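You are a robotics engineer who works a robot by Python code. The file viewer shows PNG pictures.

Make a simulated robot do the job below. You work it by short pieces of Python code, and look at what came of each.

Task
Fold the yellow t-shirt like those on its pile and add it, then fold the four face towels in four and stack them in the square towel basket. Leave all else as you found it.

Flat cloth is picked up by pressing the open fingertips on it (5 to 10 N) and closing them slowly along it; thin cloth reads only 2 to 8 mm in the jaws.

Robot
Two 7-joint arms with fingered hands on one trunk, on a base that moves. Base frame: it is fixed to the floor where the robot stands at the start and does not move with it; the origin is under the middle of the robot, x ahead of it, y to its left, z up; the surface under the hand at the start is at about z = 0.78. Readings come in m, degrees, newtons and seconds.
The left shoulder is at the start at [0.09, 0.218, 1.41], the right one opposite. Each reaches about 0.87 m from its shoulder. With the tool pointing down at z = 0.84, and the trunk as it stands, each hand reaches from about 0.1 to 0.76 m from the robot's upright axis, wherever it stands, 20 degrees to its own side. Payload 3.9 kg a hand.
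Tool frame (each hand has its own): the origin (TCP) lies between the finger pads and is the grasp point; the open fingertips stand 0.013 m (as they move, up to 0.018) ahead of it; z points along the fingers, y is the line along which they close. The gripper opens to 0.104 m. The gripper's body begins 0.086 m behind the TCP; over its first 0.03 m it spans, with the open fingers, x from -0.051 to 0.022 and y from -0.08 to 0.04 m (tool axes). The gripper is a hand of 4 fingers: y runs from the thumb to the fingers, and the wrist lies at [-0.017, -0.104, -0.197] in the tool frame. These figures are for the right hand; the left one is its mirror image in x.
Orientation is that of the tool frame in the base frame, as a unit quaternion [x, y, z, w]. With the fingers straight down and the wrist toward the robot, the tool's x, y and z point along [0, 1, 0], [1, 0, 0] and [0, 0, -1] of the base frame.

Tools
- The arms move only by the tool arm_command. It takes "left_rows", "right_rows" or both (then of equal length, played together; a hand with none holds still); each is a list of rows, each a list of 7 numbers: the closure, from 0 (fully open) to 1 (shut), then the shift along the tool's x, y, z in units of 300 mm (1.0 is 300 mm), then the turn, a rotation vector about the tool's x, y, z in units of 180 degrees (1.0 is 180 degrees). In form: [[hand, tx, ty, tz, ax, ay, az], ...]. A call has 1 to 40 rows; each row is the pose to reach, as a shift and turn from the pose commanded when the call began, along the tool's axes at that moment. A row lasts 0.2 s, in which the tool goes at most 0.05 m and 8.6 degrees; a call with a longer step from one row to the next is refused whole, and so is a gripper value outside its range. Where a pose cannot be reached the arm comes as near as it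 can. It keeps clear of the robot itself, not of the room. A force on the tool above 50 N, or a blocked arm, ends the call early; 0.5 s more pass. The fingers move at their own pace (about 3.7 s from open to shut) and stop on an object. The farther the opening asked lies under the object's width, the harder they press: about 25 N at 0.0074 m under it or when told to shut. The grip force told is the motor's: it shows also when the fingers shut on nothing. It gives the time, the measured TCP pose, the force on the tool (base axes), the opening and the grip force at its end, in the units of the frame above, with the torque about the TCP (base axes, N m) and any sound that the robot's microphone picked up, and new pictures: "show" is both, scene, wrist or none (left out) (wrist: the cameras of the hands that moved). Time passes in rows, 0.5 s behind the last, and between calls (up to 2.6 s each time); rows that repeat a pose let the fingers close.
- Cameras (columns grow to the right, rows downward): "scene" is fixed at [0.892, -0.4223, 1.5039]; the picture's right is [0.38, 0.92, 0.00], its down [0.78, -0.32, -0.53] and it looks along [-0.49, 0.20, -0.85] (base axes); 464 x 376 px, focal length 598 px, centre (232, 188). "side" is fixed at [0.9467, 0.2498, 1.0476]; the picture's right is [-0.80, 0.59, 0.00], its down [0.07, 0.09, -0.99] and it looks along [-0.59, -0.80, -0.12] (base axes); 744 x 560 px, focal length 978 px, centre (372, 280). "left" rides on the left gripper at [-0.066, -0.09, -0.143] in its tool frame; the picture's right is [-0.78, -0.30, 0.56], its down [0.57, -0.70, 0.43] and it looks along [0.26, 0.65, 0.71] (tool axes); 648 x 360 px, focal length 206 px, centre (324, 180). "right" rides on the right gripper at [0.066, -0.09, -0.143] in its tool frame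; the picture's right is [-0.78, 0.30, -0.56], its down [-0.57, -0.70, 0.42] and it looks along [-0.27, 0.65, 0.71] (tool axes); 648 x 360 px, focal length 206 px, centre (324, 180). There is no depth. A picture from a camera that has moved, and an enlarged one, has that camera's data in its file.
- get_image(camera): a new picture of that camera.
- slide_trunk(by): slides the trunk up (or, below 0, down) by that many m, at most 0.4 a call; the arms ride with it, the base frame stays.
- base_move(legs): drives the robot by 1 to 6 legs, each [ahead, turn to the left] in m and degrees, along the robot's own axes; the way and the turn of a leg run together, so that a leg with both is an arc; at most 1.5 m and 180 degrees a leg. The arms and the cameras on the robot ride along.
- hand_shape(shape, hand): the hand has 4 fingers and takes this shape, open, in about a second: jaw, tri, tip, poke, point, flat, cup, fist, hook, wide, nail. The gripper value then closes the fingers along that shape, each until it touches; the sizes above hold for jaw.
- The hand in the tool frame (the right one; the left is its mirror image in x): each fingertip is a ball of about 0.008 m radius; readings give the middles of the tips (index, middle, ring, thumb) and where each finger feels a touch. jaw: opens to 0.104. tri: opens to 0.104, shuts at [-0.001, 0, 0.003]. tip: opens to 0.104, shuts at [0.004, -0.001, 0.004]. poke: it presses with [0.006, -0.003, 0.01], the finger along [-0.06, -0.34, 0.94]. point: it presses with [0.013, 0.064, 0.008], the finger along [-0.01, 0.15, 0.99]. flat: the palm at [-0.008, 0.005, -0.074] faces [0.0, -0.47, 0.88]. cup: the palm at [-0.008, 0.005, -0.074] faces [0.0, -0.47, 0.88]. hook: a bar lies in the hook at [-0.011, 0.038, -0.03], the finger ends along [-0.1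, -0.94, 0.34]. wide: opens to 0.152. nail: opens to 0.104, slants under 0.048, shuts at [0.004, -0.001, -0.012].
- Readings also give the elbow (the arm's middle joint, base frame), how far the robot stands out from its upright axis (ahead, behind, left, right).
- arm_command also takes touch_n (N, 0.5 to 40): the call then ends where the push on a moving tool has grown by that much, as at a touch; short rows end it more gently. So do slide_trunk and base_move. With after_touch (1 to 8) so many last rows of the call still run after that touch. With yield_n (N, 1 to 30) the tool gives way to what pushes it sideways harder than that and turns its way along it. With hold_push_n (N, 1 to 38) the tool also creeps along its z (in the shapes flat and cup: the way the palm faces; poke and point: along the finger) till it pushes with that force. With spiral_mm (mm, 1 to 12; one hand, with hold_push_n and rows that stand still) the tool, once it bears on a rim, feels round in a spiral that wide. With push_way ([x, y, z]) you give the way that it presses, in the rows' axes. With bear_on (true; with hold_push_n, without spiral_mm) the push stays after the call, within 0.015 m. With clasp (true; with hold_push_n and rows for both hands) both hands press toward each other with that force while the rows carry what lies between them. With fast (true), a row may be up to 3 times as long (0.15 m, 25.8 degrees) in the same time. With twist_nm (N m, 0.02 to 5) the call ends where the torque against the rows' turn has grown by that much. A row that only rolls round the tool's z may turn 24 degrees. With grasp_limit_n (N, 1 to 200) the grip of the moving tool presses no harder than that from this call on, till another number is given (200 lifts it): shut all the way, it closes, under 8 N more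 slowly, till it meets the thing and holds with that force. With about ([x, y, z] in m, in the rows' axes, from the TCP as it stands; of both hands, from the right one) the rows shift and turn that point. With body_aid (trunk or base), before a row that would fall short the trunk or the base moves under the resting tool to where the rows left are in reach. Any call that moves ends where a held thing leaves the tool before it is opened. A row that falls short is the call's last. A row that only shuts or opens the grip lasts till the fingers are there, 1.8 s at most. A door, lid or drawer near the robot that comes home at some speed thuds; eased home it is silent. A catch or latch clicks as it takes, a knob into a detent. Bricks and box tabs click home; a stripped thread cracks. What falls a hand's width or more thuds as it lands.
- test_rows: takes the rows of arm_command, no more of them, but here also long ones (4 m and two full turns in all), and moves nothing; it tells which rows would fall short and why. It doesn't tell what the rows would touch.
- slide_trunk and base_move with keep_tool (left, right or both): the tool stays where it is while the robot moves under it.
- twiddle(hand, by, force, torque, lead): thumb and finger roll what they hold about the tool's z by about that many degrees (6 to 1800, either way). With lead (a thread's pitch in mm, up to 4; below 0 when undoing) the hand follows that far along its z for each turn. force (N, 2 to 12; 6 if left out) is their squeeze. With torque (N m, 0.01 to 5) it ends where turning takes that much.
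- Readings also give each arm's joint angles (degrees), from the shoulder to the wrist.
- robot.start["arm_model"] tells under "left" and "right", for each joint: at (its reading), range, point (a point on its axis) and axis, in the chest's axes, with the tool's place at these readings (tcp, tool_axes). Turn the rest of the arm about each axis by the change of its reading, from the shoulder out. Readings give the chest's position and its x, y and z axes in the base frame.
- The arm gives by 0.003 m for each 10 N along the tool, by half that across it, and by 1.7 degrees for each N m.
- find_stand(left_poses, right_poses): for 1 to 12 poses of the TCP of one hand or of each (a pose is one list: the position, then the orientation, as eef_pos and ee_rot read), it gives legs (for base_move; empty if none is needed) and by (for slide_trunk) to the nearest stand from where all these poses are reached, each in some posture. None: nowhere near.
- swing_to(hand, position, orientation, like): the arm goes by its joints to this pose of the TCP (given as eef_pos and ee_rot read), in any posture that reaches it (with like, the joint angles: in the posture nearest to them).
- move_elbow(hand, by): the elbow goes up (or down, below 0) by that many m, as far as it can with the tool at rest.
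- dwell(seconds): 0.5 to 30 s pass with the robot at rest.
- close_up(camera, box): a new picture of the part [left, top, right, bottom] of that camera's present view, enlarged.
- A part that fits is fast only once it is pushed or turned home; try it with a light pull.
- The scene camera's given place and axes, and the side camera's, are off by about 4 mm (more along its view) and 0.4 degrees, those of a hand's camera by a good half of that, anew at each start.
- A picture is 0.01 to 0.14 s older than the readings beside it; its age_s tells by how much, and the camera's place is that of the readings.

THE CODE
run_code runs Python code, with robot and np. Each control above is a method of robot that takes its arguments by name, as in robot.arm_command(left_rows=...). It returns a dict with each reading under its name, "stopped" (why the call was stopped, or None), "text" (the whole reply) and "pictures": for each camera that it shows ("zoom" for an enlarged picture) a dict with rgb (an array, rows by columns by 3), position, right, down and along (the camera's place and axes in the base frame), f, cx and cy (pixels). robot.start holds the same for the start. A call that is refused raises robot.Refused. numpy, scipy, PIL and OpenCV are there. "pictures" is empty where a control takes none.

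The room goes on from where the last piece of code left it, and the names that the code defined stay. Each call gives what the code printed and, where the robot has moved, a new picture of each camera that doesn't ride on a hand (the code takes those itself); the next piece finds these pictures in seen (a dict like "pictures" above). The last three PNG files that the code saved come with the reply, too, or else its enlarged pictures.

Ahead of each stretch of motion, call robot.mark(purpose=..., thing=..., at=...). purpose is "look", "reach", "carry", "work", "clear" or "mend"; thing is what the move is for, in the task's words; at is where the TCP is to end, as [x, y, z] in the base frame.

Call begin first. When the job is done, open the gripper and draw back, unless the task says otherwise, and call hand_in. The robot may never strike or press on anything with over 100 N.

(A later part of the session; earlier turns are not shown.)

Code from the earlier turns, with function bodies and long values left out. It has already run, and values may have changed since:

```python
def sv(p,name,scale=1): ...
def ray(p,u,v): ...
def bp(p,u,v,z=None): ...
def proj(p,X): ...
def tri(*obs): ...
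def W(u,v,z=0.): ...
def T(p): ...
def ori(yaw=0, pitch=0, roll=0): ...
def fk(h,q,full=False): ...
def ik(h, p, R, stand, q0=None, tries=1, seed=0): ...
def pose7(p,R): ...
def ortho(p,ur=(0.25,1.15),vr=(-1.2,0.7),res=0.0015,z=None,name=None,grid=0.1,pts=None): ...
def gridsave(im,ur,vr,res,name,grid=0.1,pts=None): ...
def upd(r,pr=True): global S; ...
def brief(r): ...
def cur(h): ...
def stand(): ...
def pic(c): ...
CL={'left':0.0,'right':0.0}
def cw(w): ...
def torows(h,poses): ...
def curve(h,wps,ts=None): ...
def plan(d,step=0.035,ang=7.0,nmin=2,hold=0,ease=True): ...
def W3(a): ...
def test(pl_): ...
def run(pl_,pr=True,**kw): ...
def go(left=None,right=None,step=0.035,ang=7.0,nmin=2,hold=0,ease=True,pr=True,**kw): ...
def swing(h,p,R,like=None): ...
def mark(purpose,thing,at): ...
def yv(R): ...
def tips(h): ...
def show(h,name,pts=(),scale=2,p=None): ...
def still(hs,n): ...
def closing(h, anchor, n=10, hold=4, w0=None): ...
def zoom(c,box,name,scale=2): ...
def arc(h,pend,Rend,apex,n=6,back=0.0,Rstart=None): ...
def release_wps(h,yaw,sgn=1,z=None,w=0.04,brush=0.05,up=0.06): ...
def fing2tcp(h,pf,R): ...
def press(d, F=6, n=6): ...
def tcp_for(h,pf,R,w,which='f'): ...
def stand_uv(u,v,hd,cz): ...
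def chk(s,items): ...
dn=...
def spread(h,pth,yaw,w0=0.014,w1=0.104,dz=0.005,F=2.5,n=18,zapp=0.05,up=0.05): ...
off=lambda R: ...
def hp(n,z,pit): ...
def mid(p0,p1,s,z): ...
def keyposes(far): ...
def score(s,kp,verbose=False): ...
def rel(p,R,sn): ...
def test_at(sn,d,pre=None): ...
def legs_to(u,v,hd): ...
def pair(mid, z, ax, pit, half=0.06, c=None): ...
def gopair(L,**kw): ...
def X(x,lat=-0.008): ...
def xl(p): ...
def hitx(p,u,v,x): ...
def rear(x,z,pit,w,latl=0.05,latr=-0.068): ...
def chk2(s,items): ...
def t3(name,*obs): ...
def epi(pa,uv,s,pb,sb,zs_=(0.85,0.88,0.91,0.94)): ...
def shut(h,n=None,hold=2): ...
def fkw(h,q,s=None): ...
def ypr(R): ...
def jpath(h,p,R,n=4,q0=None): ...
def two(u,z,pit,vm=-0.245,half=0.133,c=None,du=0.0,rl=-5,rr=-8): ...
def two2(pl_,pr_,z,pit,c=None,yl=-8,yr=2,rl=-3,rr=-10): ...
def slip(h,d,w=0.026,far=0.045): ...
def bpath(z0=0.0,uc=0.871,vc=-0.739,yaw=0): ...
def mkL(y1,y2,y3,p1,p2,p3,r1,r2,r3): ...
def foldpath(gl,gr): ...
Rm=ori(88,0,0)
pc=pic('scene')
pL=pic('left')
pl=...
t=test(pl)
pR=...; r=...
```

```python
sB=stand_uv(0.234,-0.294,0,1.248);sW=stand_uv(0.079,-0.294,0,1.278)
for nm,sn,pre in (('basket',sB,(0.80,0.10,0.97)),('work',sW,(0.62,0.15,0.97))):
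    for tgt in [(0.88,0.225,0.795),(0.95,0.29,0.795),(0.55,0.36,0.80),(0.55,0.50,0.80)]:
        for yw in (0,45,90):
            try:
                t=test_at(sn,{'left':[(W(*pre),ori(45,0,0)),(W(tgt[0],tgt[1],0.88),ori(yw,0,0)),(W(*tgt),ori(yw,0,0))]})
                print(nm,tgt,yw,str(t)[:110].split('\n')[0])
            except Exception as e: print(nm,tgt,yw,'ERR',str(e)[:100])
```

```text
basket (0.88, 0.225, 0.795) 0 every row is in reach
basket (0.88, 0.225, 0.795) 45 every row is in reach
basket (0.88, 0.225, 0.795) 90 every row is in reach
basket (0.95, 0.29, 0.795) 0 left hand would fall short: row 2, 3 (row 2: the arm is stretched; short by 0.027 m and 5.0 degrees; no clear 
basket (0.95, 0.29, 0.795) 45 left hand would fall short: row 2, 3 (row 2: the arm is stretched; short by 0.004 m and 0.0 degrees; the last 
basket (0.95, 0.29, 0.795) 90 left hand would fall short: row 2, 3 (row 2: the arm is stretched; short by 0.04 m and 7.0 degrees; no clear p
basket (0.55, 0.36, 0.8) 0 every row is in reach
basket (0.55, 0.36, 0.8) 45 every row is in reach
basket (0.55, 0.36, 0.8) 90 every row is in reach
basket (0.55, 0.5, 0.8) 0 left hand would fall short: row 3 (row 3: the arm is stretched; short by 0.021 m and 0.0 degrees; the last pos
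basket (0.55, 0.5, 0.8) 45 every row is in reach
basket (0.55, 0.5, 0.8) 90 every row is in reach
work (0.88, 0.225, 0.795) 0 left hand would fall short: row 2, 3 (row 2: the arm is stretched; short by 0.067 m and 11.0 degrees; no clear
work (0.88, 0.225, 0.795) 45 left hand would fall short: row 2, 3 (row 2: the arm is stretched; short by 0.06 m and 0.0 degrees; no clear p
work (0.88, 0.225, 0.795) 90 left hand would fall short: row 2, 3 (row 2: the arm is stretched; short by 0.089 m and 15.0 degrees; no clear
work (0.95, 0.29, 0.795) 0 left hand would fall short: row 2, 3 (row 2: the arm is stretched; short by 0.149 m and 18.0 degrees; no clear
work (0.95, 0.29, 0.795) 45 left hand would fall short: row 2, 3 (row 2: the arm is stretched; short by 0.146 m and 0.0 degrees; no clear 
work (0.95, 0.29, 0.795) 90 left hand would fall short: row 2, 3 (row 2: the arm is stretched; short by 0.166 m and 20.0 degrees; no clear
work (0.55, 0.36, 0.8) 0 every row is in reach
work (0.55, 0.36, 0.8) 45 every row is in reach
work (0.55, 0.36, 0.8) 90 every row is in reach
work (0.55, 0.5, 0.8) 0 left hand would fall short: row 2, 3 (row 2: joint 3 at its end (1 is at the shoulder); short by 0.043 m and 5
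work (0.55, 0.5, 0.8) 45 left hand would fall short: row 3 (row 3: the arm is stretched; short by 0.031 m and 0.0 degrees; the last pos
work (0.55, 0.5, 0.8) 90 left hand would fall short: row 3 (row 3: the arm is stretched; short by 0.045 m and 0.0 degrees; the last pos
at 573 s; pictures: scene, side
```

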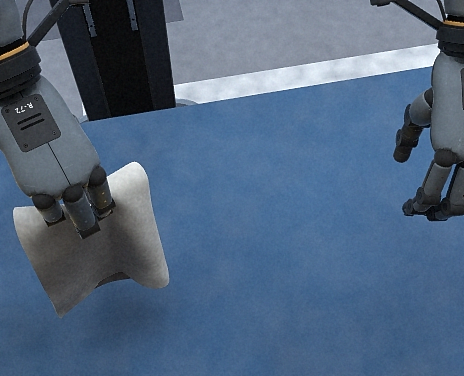

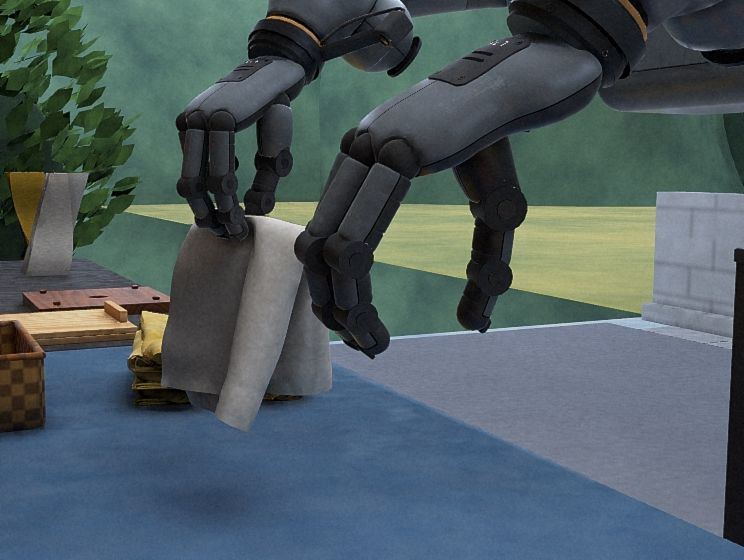

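```python
mark('carry','white face towel',W(0.913,-0.739,0.838))
pl=plan({'right':[(W(0.61,-0.50,1.05),ori(8,0,0),None),(W(0.565,-0.738,1.05),ori(0,0,0),None)],
         'left':[(W(0.65,0.05,0.99),ori(25,3,-5),None),(W(0.64,0.10,1.0),ori(60,5,0),None)]},step=0.032,ang=7)
t=test(pl);print(len(pl['right']),t[:200])
if t.startswith('every'):
    r=run(pl)
    if not r['stopped']:
        r=robot.base_move(legs=[[0.155,0]]);upd(r)
        r=robot.slide_trunk(by=-0.03);upd(r)
        print(stand(),np.round(T(np.r_[stand()[:2],0]),3))
        pR=pic('right');sv(pR,'r.png',2);pL=pic('left');sv(pL,'l.png',2);pL_or1=pL
        ortho(pR,(0.68,1.05),(-0.92,-0.55),0.0005,0.865,'or.png',0.05)
```

```text
15 every row is in reach
left fingertips at the last pose, as now bent (base frame): [[0.676, 0.007, 0.999], [0.66, 0.02, 0.999], [0.644, 0.034, 1.002], [0.626, -0.037, 0.994]]
right fingertips at the la
t=576.3 stop=None
 l uvz=[0.6402 0.1002 1.    ] F=[-0.3  0.4 -0.1] w=0.0490 g=0.0 q=[  83   85 -109  118   46  -75  126]
 r uvz=[ 0.5654 -0.7383  1.0512] F=[ 0.  -0.3 -0.6] w=0.0068 g=25.3 q=[ 54 120 -79 128  70 -26  41]
t=578.1 stop=None
 l uvz=[0.7944 0.1032 0.9986] F=[-0.2  0.2 -0.1] w=0.0490 g=0.0 q=[  83   85 -109  118   46  -75  126]
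 r uvz=[ 0.7238 -0.7354  1.0509] F=[ 0.4 -0.2 -0.6] w=0.0068 g=24.5 q=[ 54 120 -79 129  70 -26  42]
t=579.2 stop=None
 l uvz=[0.7928 0.1029 0.9699] F=[-0.5  0.4 -0.2] w=0.0490 g=0.0 q=[  83   85 -109  118   46  -75  126]
 r uvz=[ 0.7217 -0.7351  1.0221] F=[ 0.1  0.  -0.3] w=0.0068 g=25.0 q=[ 54 120 -80 129  69 -26  42]
(0.1805, -0.3299, -9.6, 1.2483) [ 0.235 -0.294  0.   ]
at 580 s; pictures: scene, side, r.png, l.png, or.png
```

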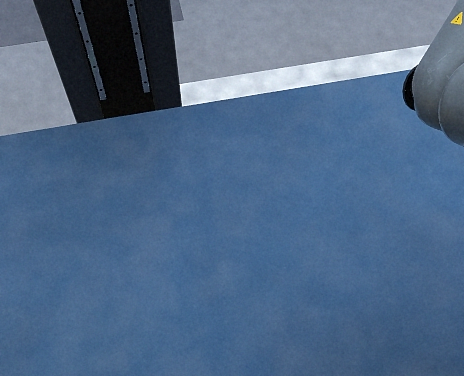

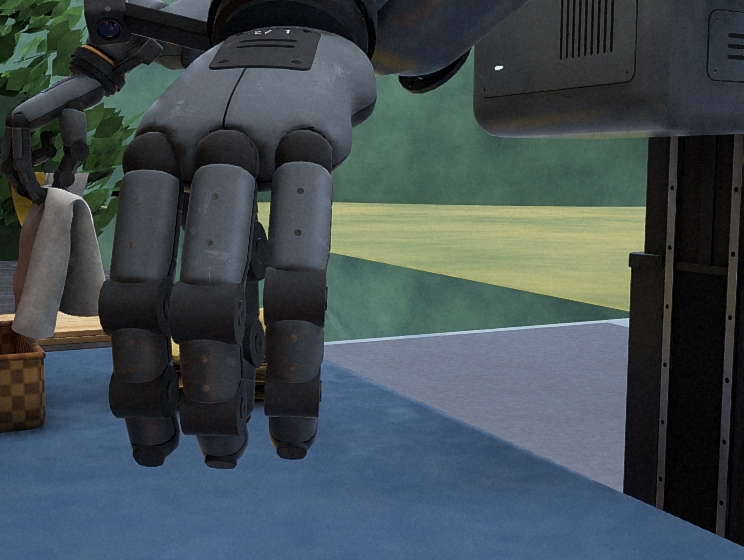

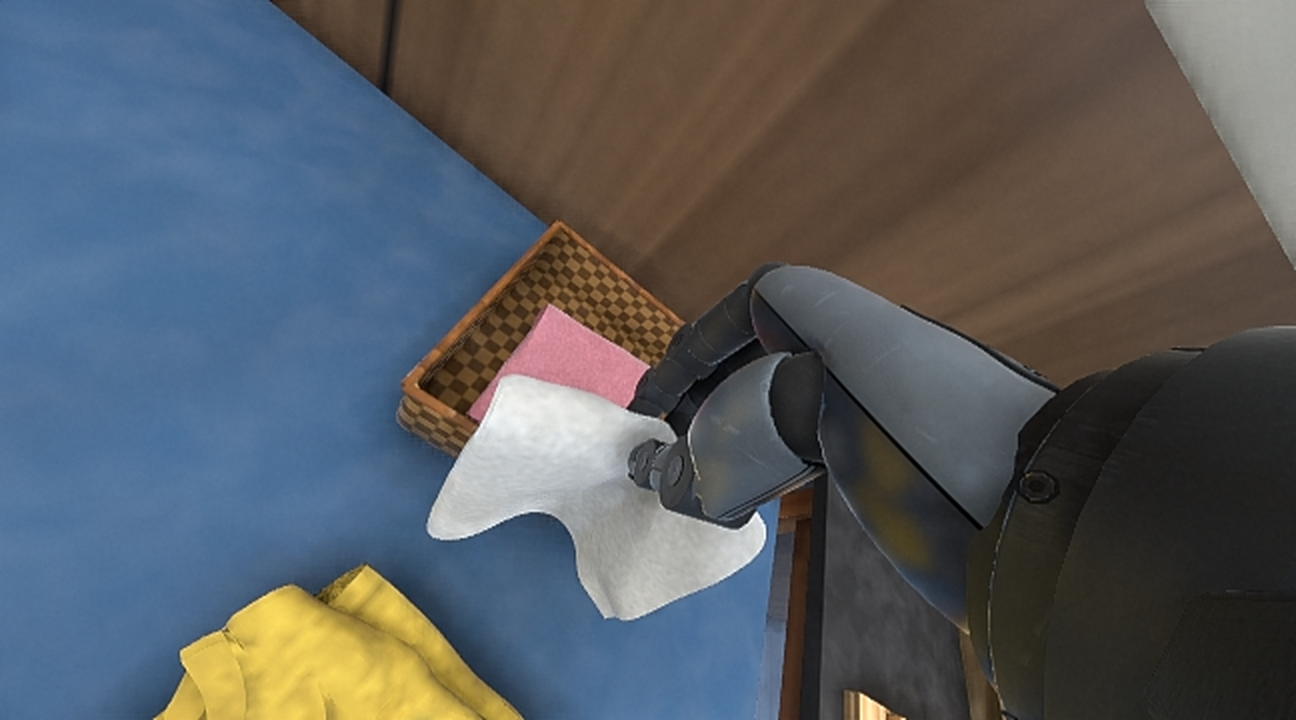

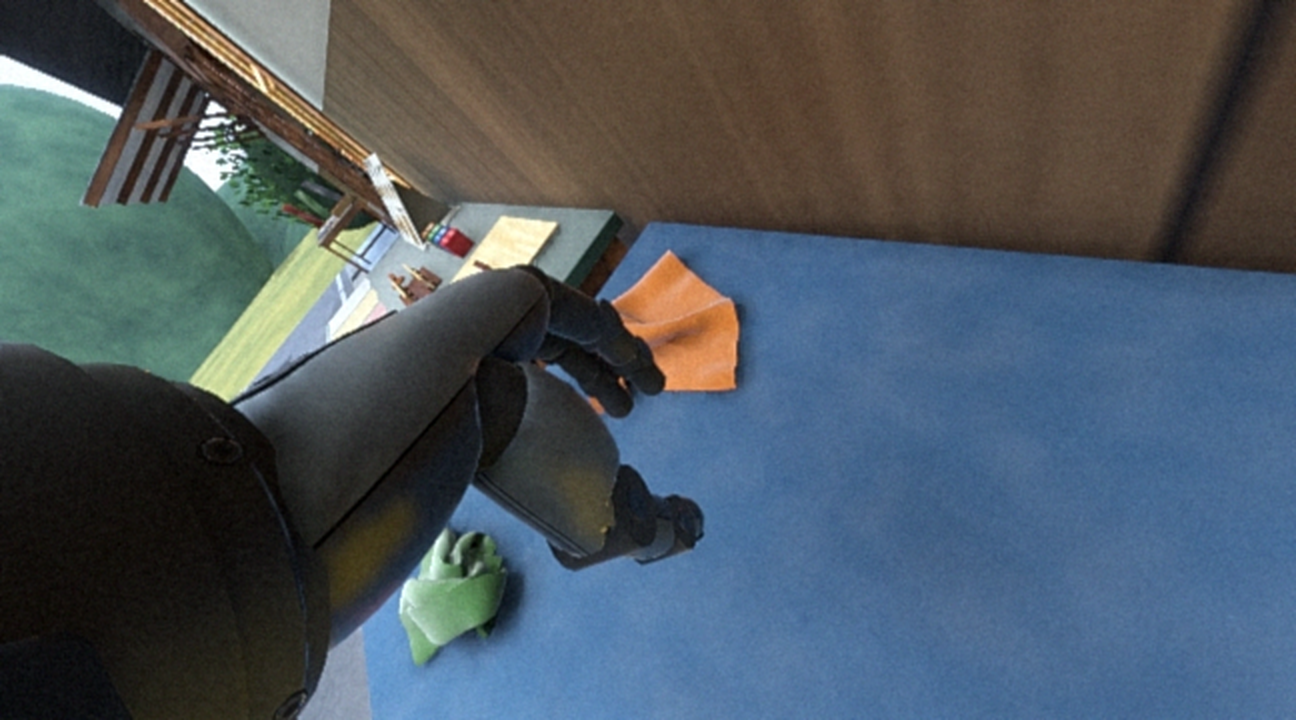

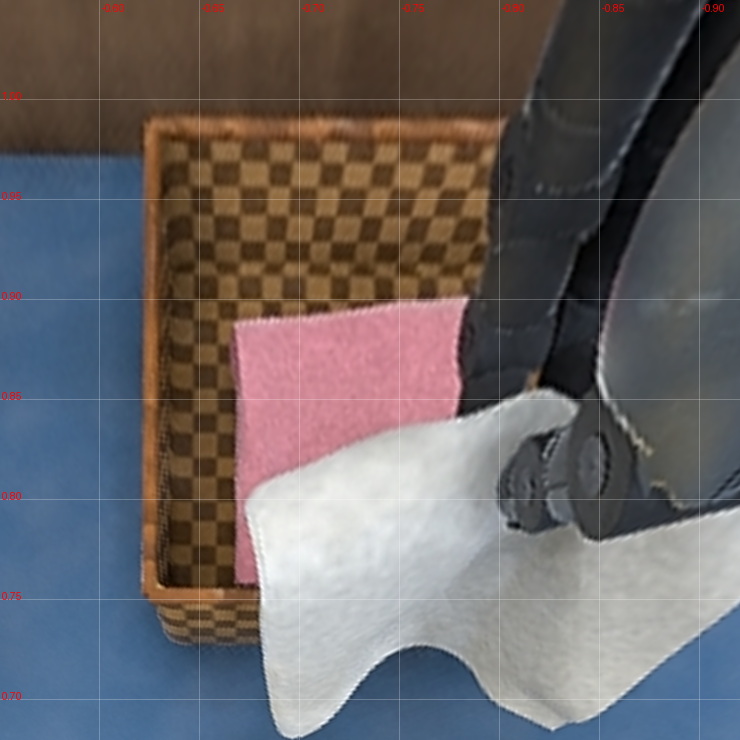

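```python
zd=zoom('side',[0,170,200,440],'zd.png',1.5)
def atv(p,x,y,v):
    d=p['along']+np.array(p['right'])*(x-p['cx'])/p['f']+np.array(p['down'])*(y-p['cy'])/p['f'];o=T(np.array(p['position']));d=T(d)
    return np.round(o+d*(v-o[1])/d[1],3)
ps=pic('side')
for q in [(14,332),(35,338),(55,338),(62,312),(102,315),(44,350)]:
    print(q,[atv(ps,*q,v) for v in (-0.63,-0.67,-0.74,-0.80)])
```

```text
(14, 332) [array([ 0.778, -0.63 ,  0.878]), array([ 0.774, -0.67 ,  0.872]), array([ 0.766, -0.74 ,  0.86 ]), array([ 0.76 , -0.8  ,  0.851])]
(35, 338) [array([ 0.758, -0.63 ,  0.871]), array([ 0.753, -0.67 ,  0.864]), array([ 0.744, -0.74 ,  0.852]), array([ 0.736, -0.8  ,  0.842])]
(55, 338) [array([ 0.738, -0.63 ,  0.869]), array([ 0.732, -0.67 ,  0.862]), array([ 0.722, -0.74 ,  0.85 ]), array([ 0.713, -0.8  ,  0.84 ])]
(62, 312) [array([ 0.73 , -0.63 ,  0.896]), array([ 0.724, -0.67 ,  0.89 ]), array([ 0.713, -0.74 ,  0.88 ]), array([ 0.704, -0.8  ,  0.871])]
(102, 315) [array([ 0.69, -0.63,  0.89]), array([ 0.682, -0.67 ,  0.884]), array([ 0.668, -0.74 ,  0.873]), array([ 0.657, -0.8  ,  0.864])]
(44, 350) [array([ 0.749, -0.63 ,  0.857]), array([ 0.744, -0.67 ,  0.85 ]), array([ 0.735, -0.74 ,  0.837]), array([ 0.727, -0.8  ,  0.826])]
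at 583 s; pictures: zd.png
```

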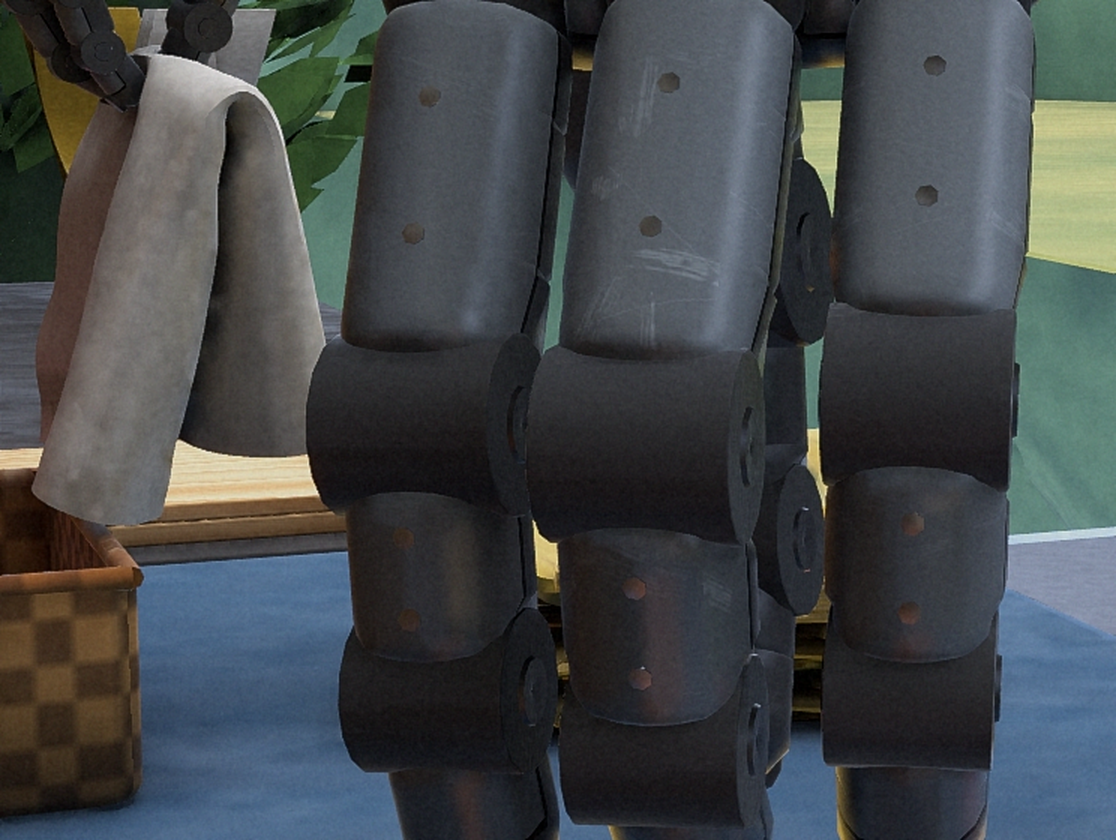

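```python
vc=-0.744
wp=[(W(0.692,-0.738,1.012),ori(0,0),None),(W(0.703,-0.741,0.985),ori(0,0),None),(W(0.75,vc,0.975),ori(0,0),None),(W(0.795,vc,0.958),ori(0,-3),None),(W(0.848,vc,0.897),ori(0,-6),None)]
pl=plan({'right':wp},step=0.018)
full=plan({'right':wp+[(W(0.888,vc,0.855),ori(0,-8),None),(W(0.913,vc,0.838),ori(0,-10),None)]},step=0.018)
t=test(full);print(len(full['right']),t[:200])
if t.startswith('every'):
    r=run(pl)
    pR=pic('right');sv(pR,'r.png',2)
    zd=zoom('side',[0,230,160,440],'zd.png',1)
```

```text
20 every row is in reach
right fingertips at the last pose, as now bent (base frame): [[0.78, -0.885, 0.832], [0.779, -0.904, 0.833], [0.772, -0.922, 0.901], [0.762, -0.893, 0.838]]
t=587.0 stop=None
 l uvz=[0.7932 0.103  0.9694] F=[-0.2  0.  -0.1] w=0.0490 g=0.1 q=[  83   85 -109  118   46  -75  126]
 r uvz=[ 0.8482 -0.7439  0.8964] F=[ 0.  -0.5  0.2] w=0.0068 g=25.1 q=[ 54  83 -81  90  75 -32  32]
at 587 s; pictures: scene, side, r.png, zd.png
```

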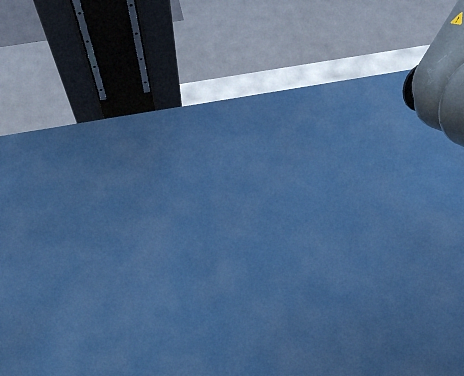

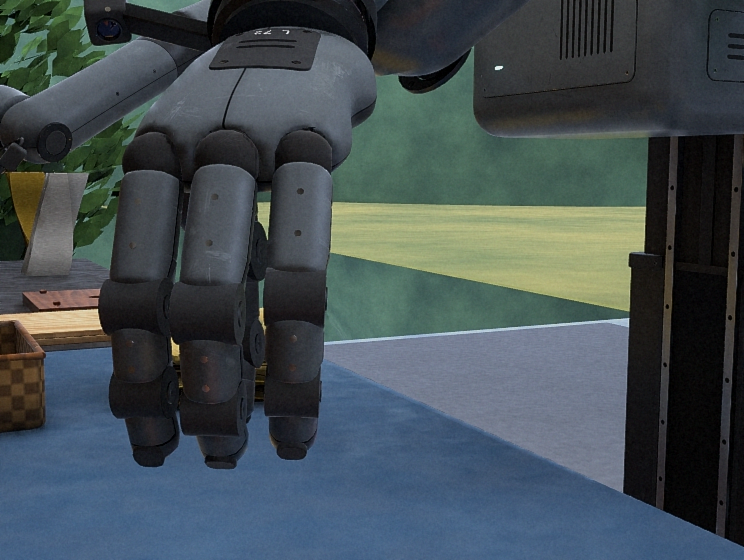

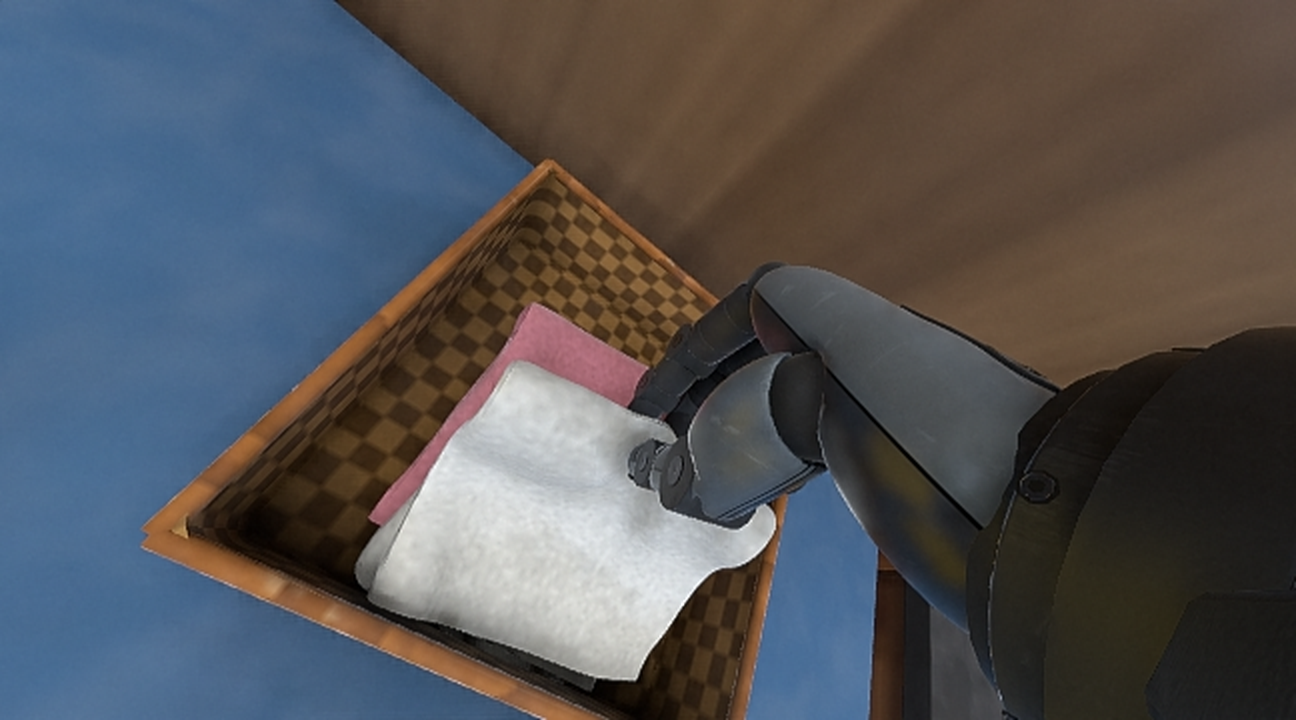

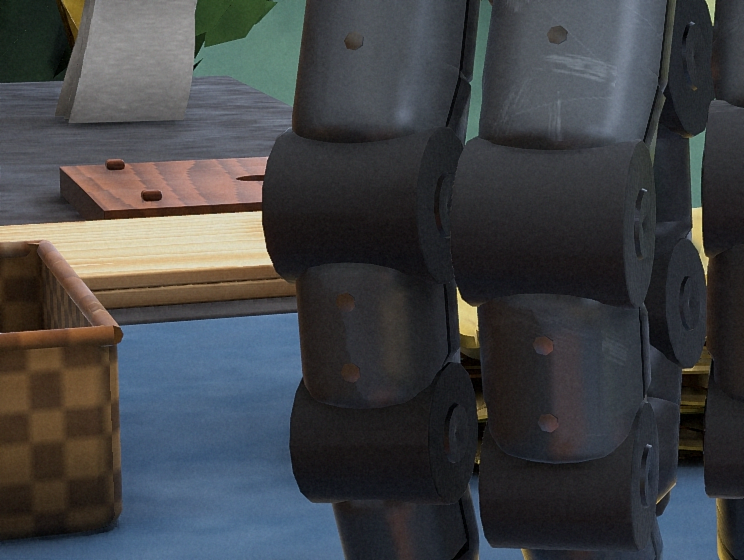

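```python
pl=plan({'right':[(W(0.888,vc,0.857),ori(0,-9),None),(W(0.916,vc,0.836),ori(0,-12),None)]},step=0.016,hold=1)
r=run(pl)
pR=pic('right');sv(pR,'r.png',2)
ortho(pR,(0.72,1.02),(-0.88,-0.60),0.0004,0.82,'or.png',0.05)
```

```text
t=589.2 stop=None
 l uvz=[0.7929 0.1032 0.9695] F=[-0.3  0.  -0.2] w=0.0490 g=0.0 q=[  83   85 -109  118   46  -75  126]
 r uvz=[ 0.9157 -0.7444  0.8365] F=[-0.5  0.2  0.4] w=0.0065 g=25.3 q=[ 59  56 -80  51  92 -40   8]
at 589 s; pictures: scene, side, r.png, or.png
```

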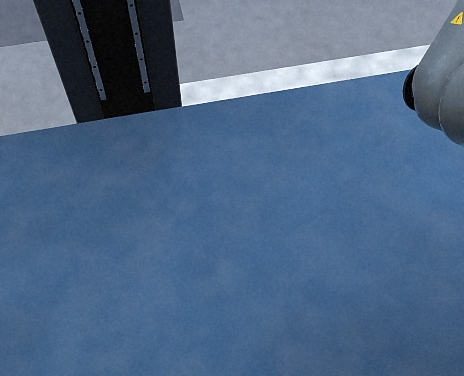

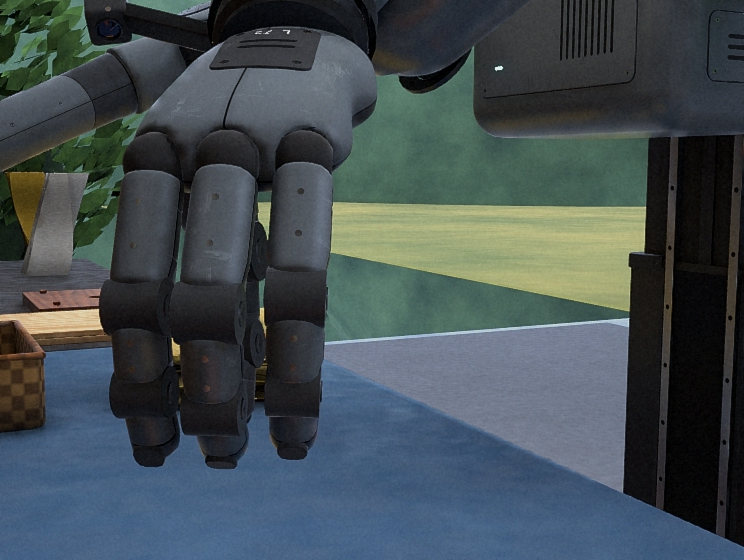

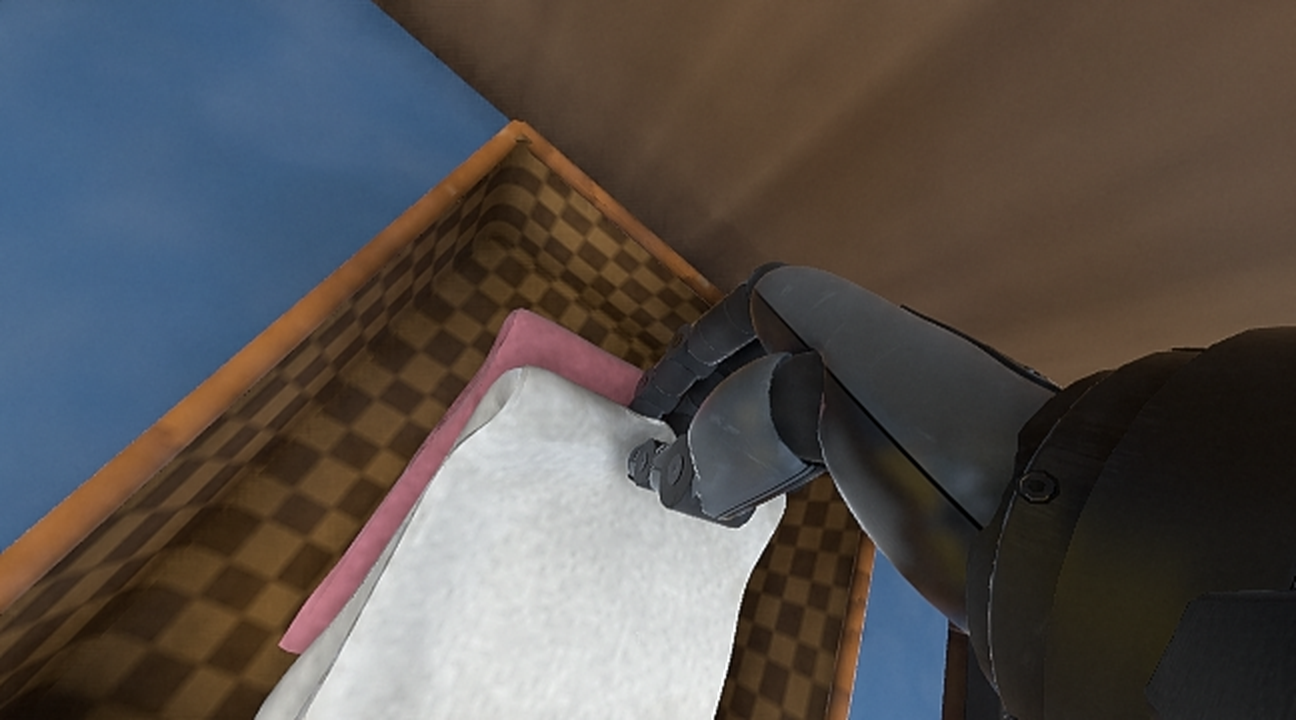

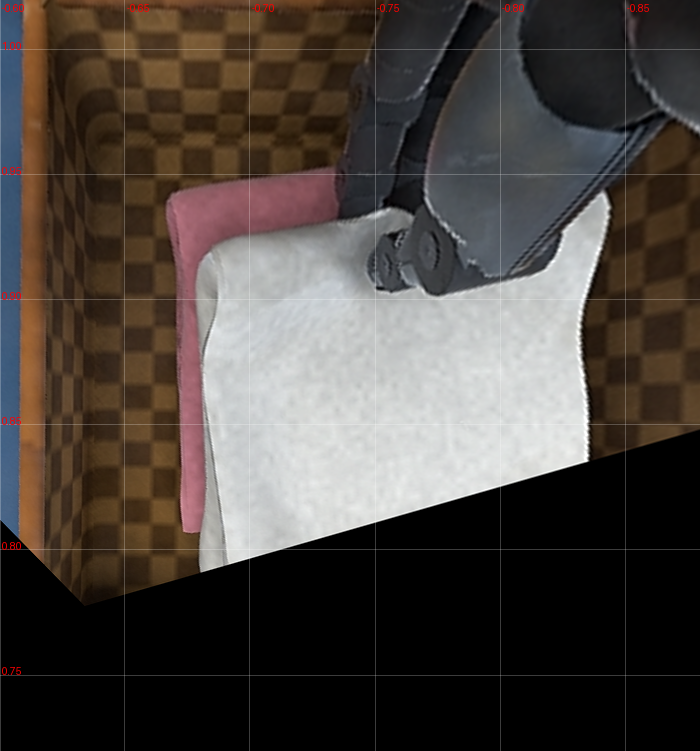

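```python
Rb=ori(0,-10)
pl=plan({'right':[(W(0.922,-0.740,0.836),Rb,None)]},step=0.006,nmin=2)
pl['right']+=[(W(0.922-0.011*i/6,-0.740,0.836),Rb,1-(1-cw(0.036))*i/6) for i in range(1,7)]+[(W(0.911,-0.740,0.836),Rb,cw(0.036))]*2
r=run(pl,touch_n=8)
if not r['stopped']:
    mark('clear','white face towel',W(0.86,-0.80,0.97))
    r=go(right=[(W(0.913,-0.740,0.888),Rb,None),(W(0.86,-0.80,0.98),ori(5,-12),None)],step=0.025,hold=1)
    pR=pic('right');sv(pR,'r.png',2)
    ortho(pR,(0.72,1.02),(-0.88,-0.60),0.0004,0.825,'or.png',0.05)
```

```text
t=591.5 stop=None
 l uvz=[0.793  0.1031 0.9695] F=[-0.2  0.  -0.1] w=0.0490 g=0.0 q=[  83   85 -109  118   46  -75  126]
 r uvz=[ 0.9113 -0.7399  0.8355] F=[ 0.3 -0.3  0.2] w=0.0346 g=0.2 q=[ 58  60 -81  59  88 -36  14]
t=593.7 stop=None
 l uvz=[0.793  0.103  0.9695] F=[-0.1  0.1 -0.2] w=0.0490 g=0.1 q=[  83   85 -109  118   46  -75  126]
 r uvz=[ 0.8596 -0.8008  0.9797] F=[0.1 0.  0.3] w=0.0346 g=0.0 q=[ 63  83 -75  76  98 -50   2]
at 594 s; pictures: scene, side, r.png, or.png
```

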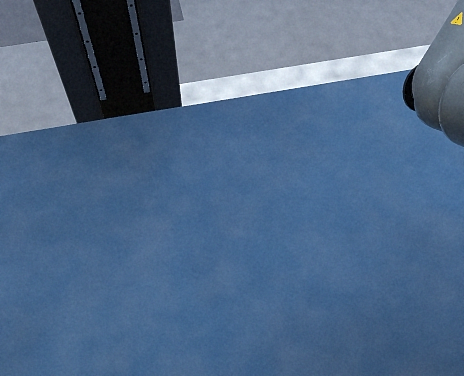

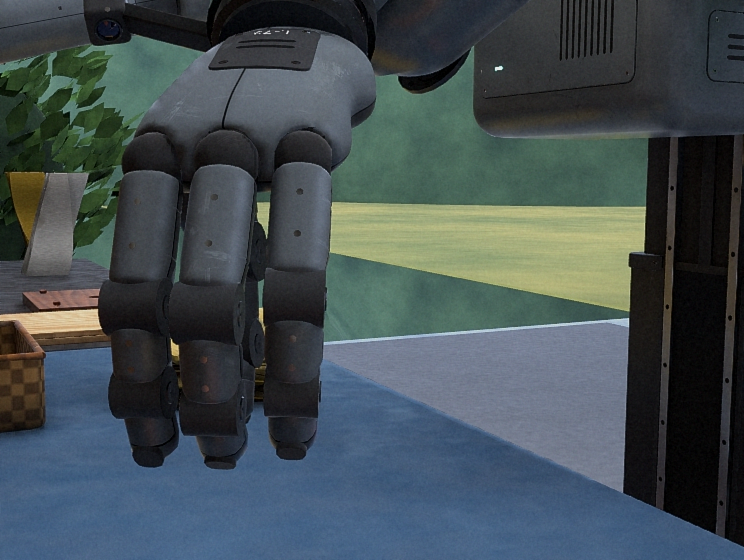

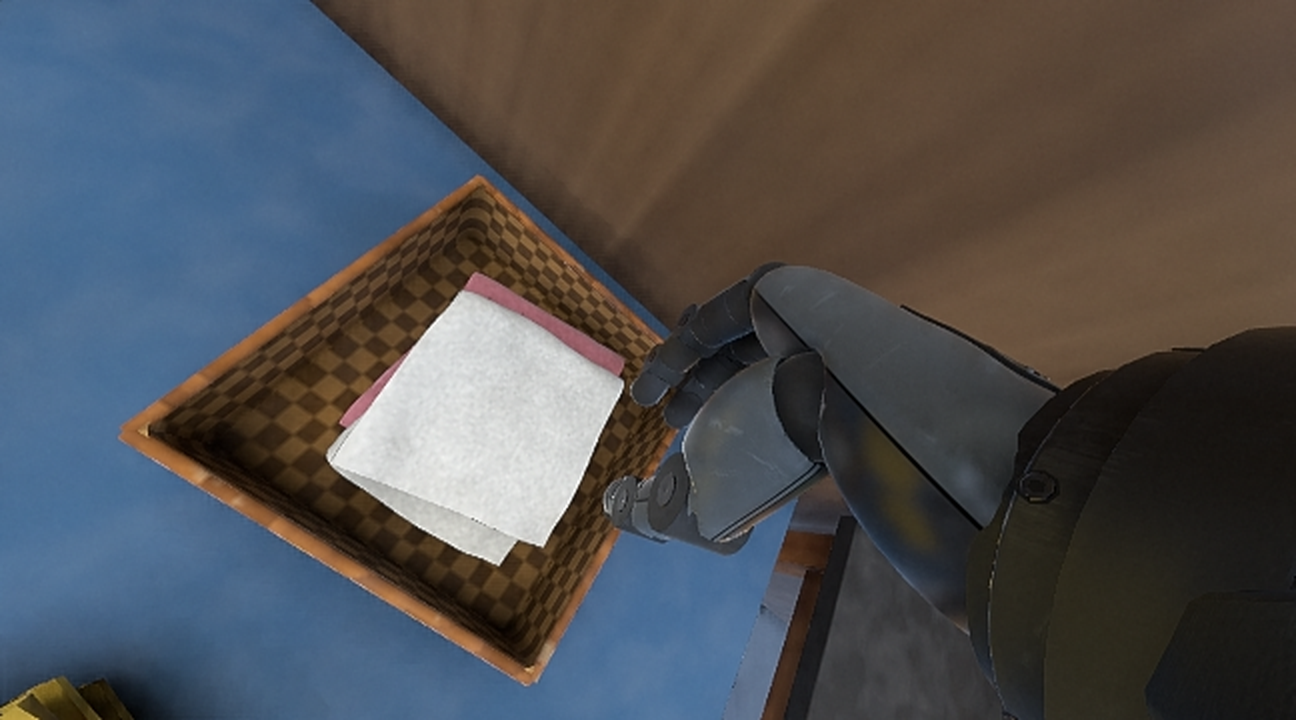

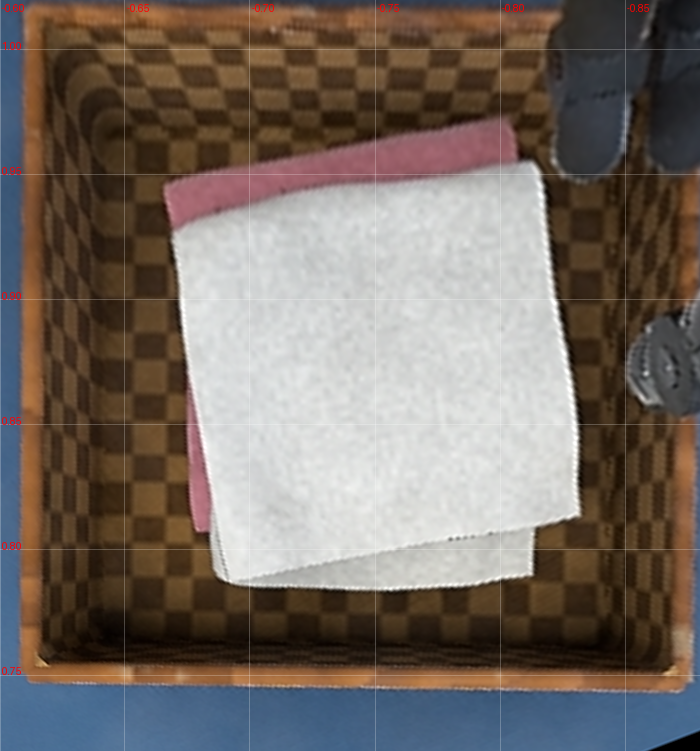

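```python
zo1=zoom('left',[290,110,390,220],'zo.png',2)
ortho(zo1,(0.80,1.03),(0.15,0.42),0.0003,0.785,'oo.png',0.02)
zg1=zoom('left',[185,255,275,345],'zg.png',2)
```

```text
at 594 s; pictures: zo.png, oo.png, zg.png
```

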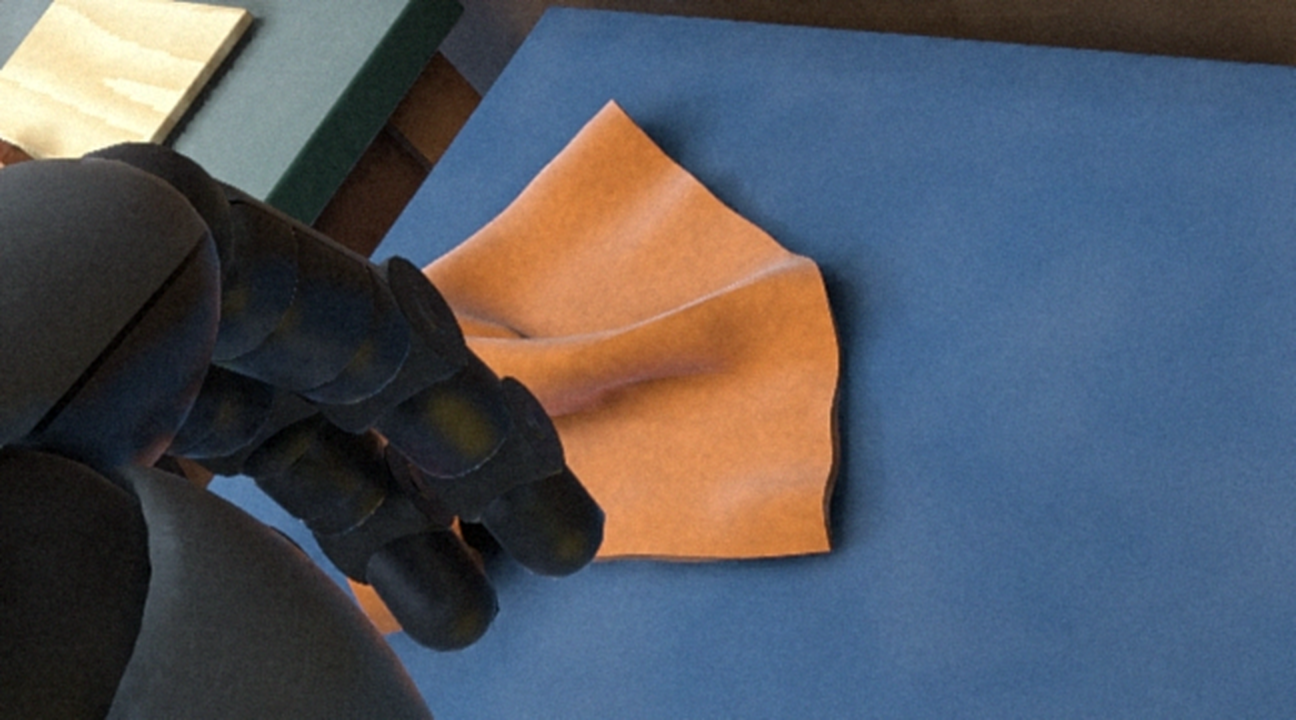

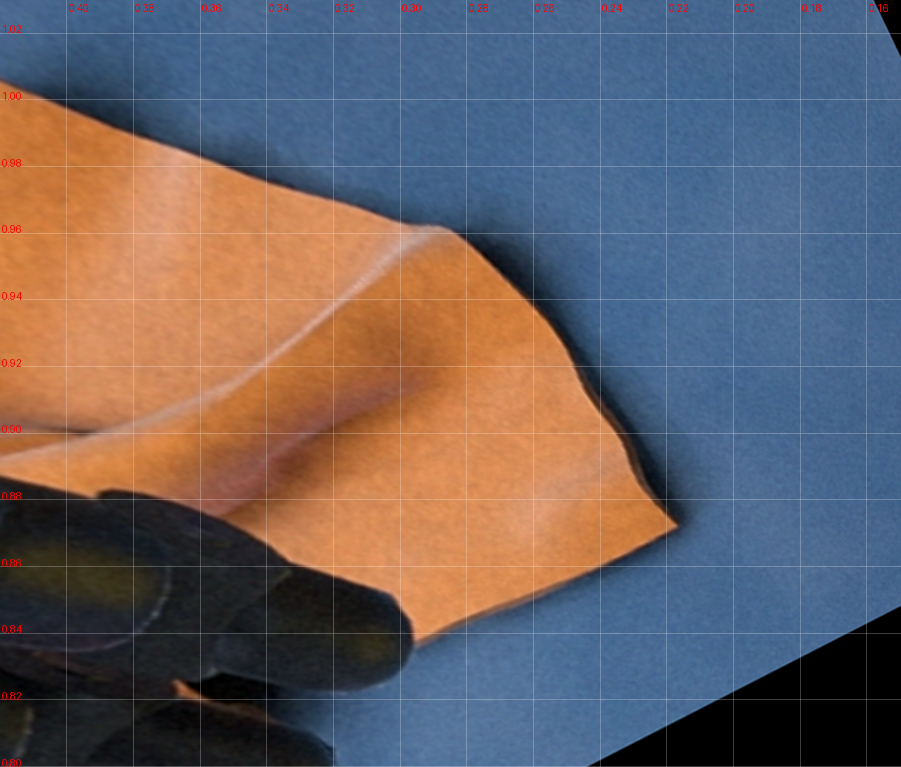

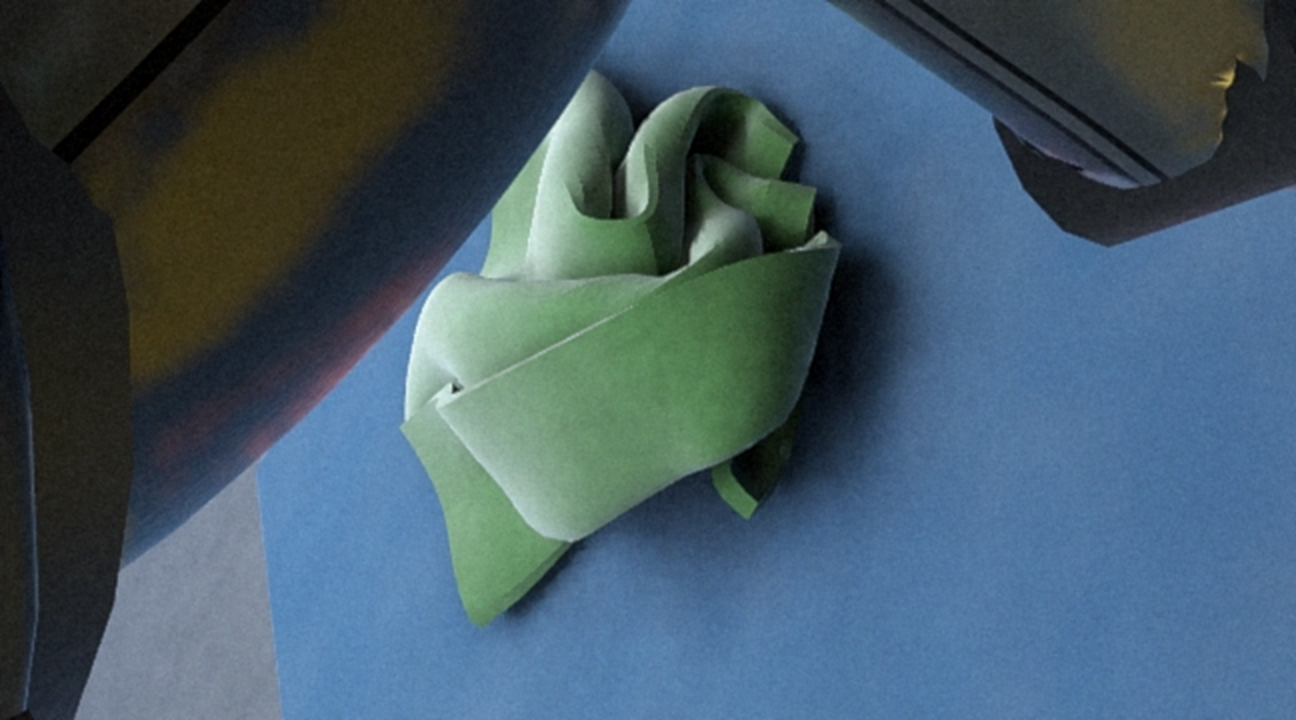

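```python
b=np.array([np.cos(np.radians(75)),np.sin(np.radians(75)),0]);tip=np.array([0.872,0.217,0.785])
g=tip+b*(0.012+0.026)
mark('reach','orange face towel',W(g[0],g[1],0.795))
Ro=ori(75,0,0)
pl=plan({'left':[(W(0.85,0.19,0.92),ori(70,2,0),cw(0.04)),(W(g[0]-0.003,g[1]-0.008,0.84),Ro,cw(0.036))],
         'right':[(W(0.80,-0.62,1.0),ori(10,-5,25),None),(W(0.75,-0.48,0.97),ori(10,0,55),cw(0.04))]},step=0.033,hold=1)
full={'left':pl['left']+[(W(g[0],g[1],0.79),Ro,0.6),(W(*(g+b*0.018)[:2],0.79),Ro,0.6)],'right':pl['right']+[pl['right'][-1]]*2}
t=test(full);print(len(pl['left']),t[:300])
if t.startswith('every'):
    r=run(pl)
    zo2=zoom('left',[260,130,420,300],'zo.png',2)
    ortho(zo2,(0.80,1.03),(0.15,0.42),0.0003,0.785,'oo.png',0.02,pts=[T(x) for x in dn('left',0.785)])
```

```text
13 every row is in reach
left fingertips at the last pose, as now bent (base frame): [[0.943, 0.139, 0.786], [0.924, 0.148, 0.786], [0.905, 0.157, 0.789], [0.906, 0.084, 0.787]]
right fingertips at the last pose, as now bent (base frame): [[0.682, -0.594, 0.975], [0.682, -0.606, 0.959], [0.649, -0.664,
t=596.6 stop=None
 l uvz=[0.8782 0.2463 0.84  ] F=[-0.3  0.3  0. ] w=0.0364 g=0.1 q=[  68   60 -109   62   65  -54  114]
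 r uvz=[ 0.7502 -0.4797  0.9702] F=[-0.8  0.4  0.5] w=0.0389 g=0.0 q=[ 36  88 -55 113 149 -21  -9]
at 597 s; pictures: scene, side, zo.png, oo.png
```

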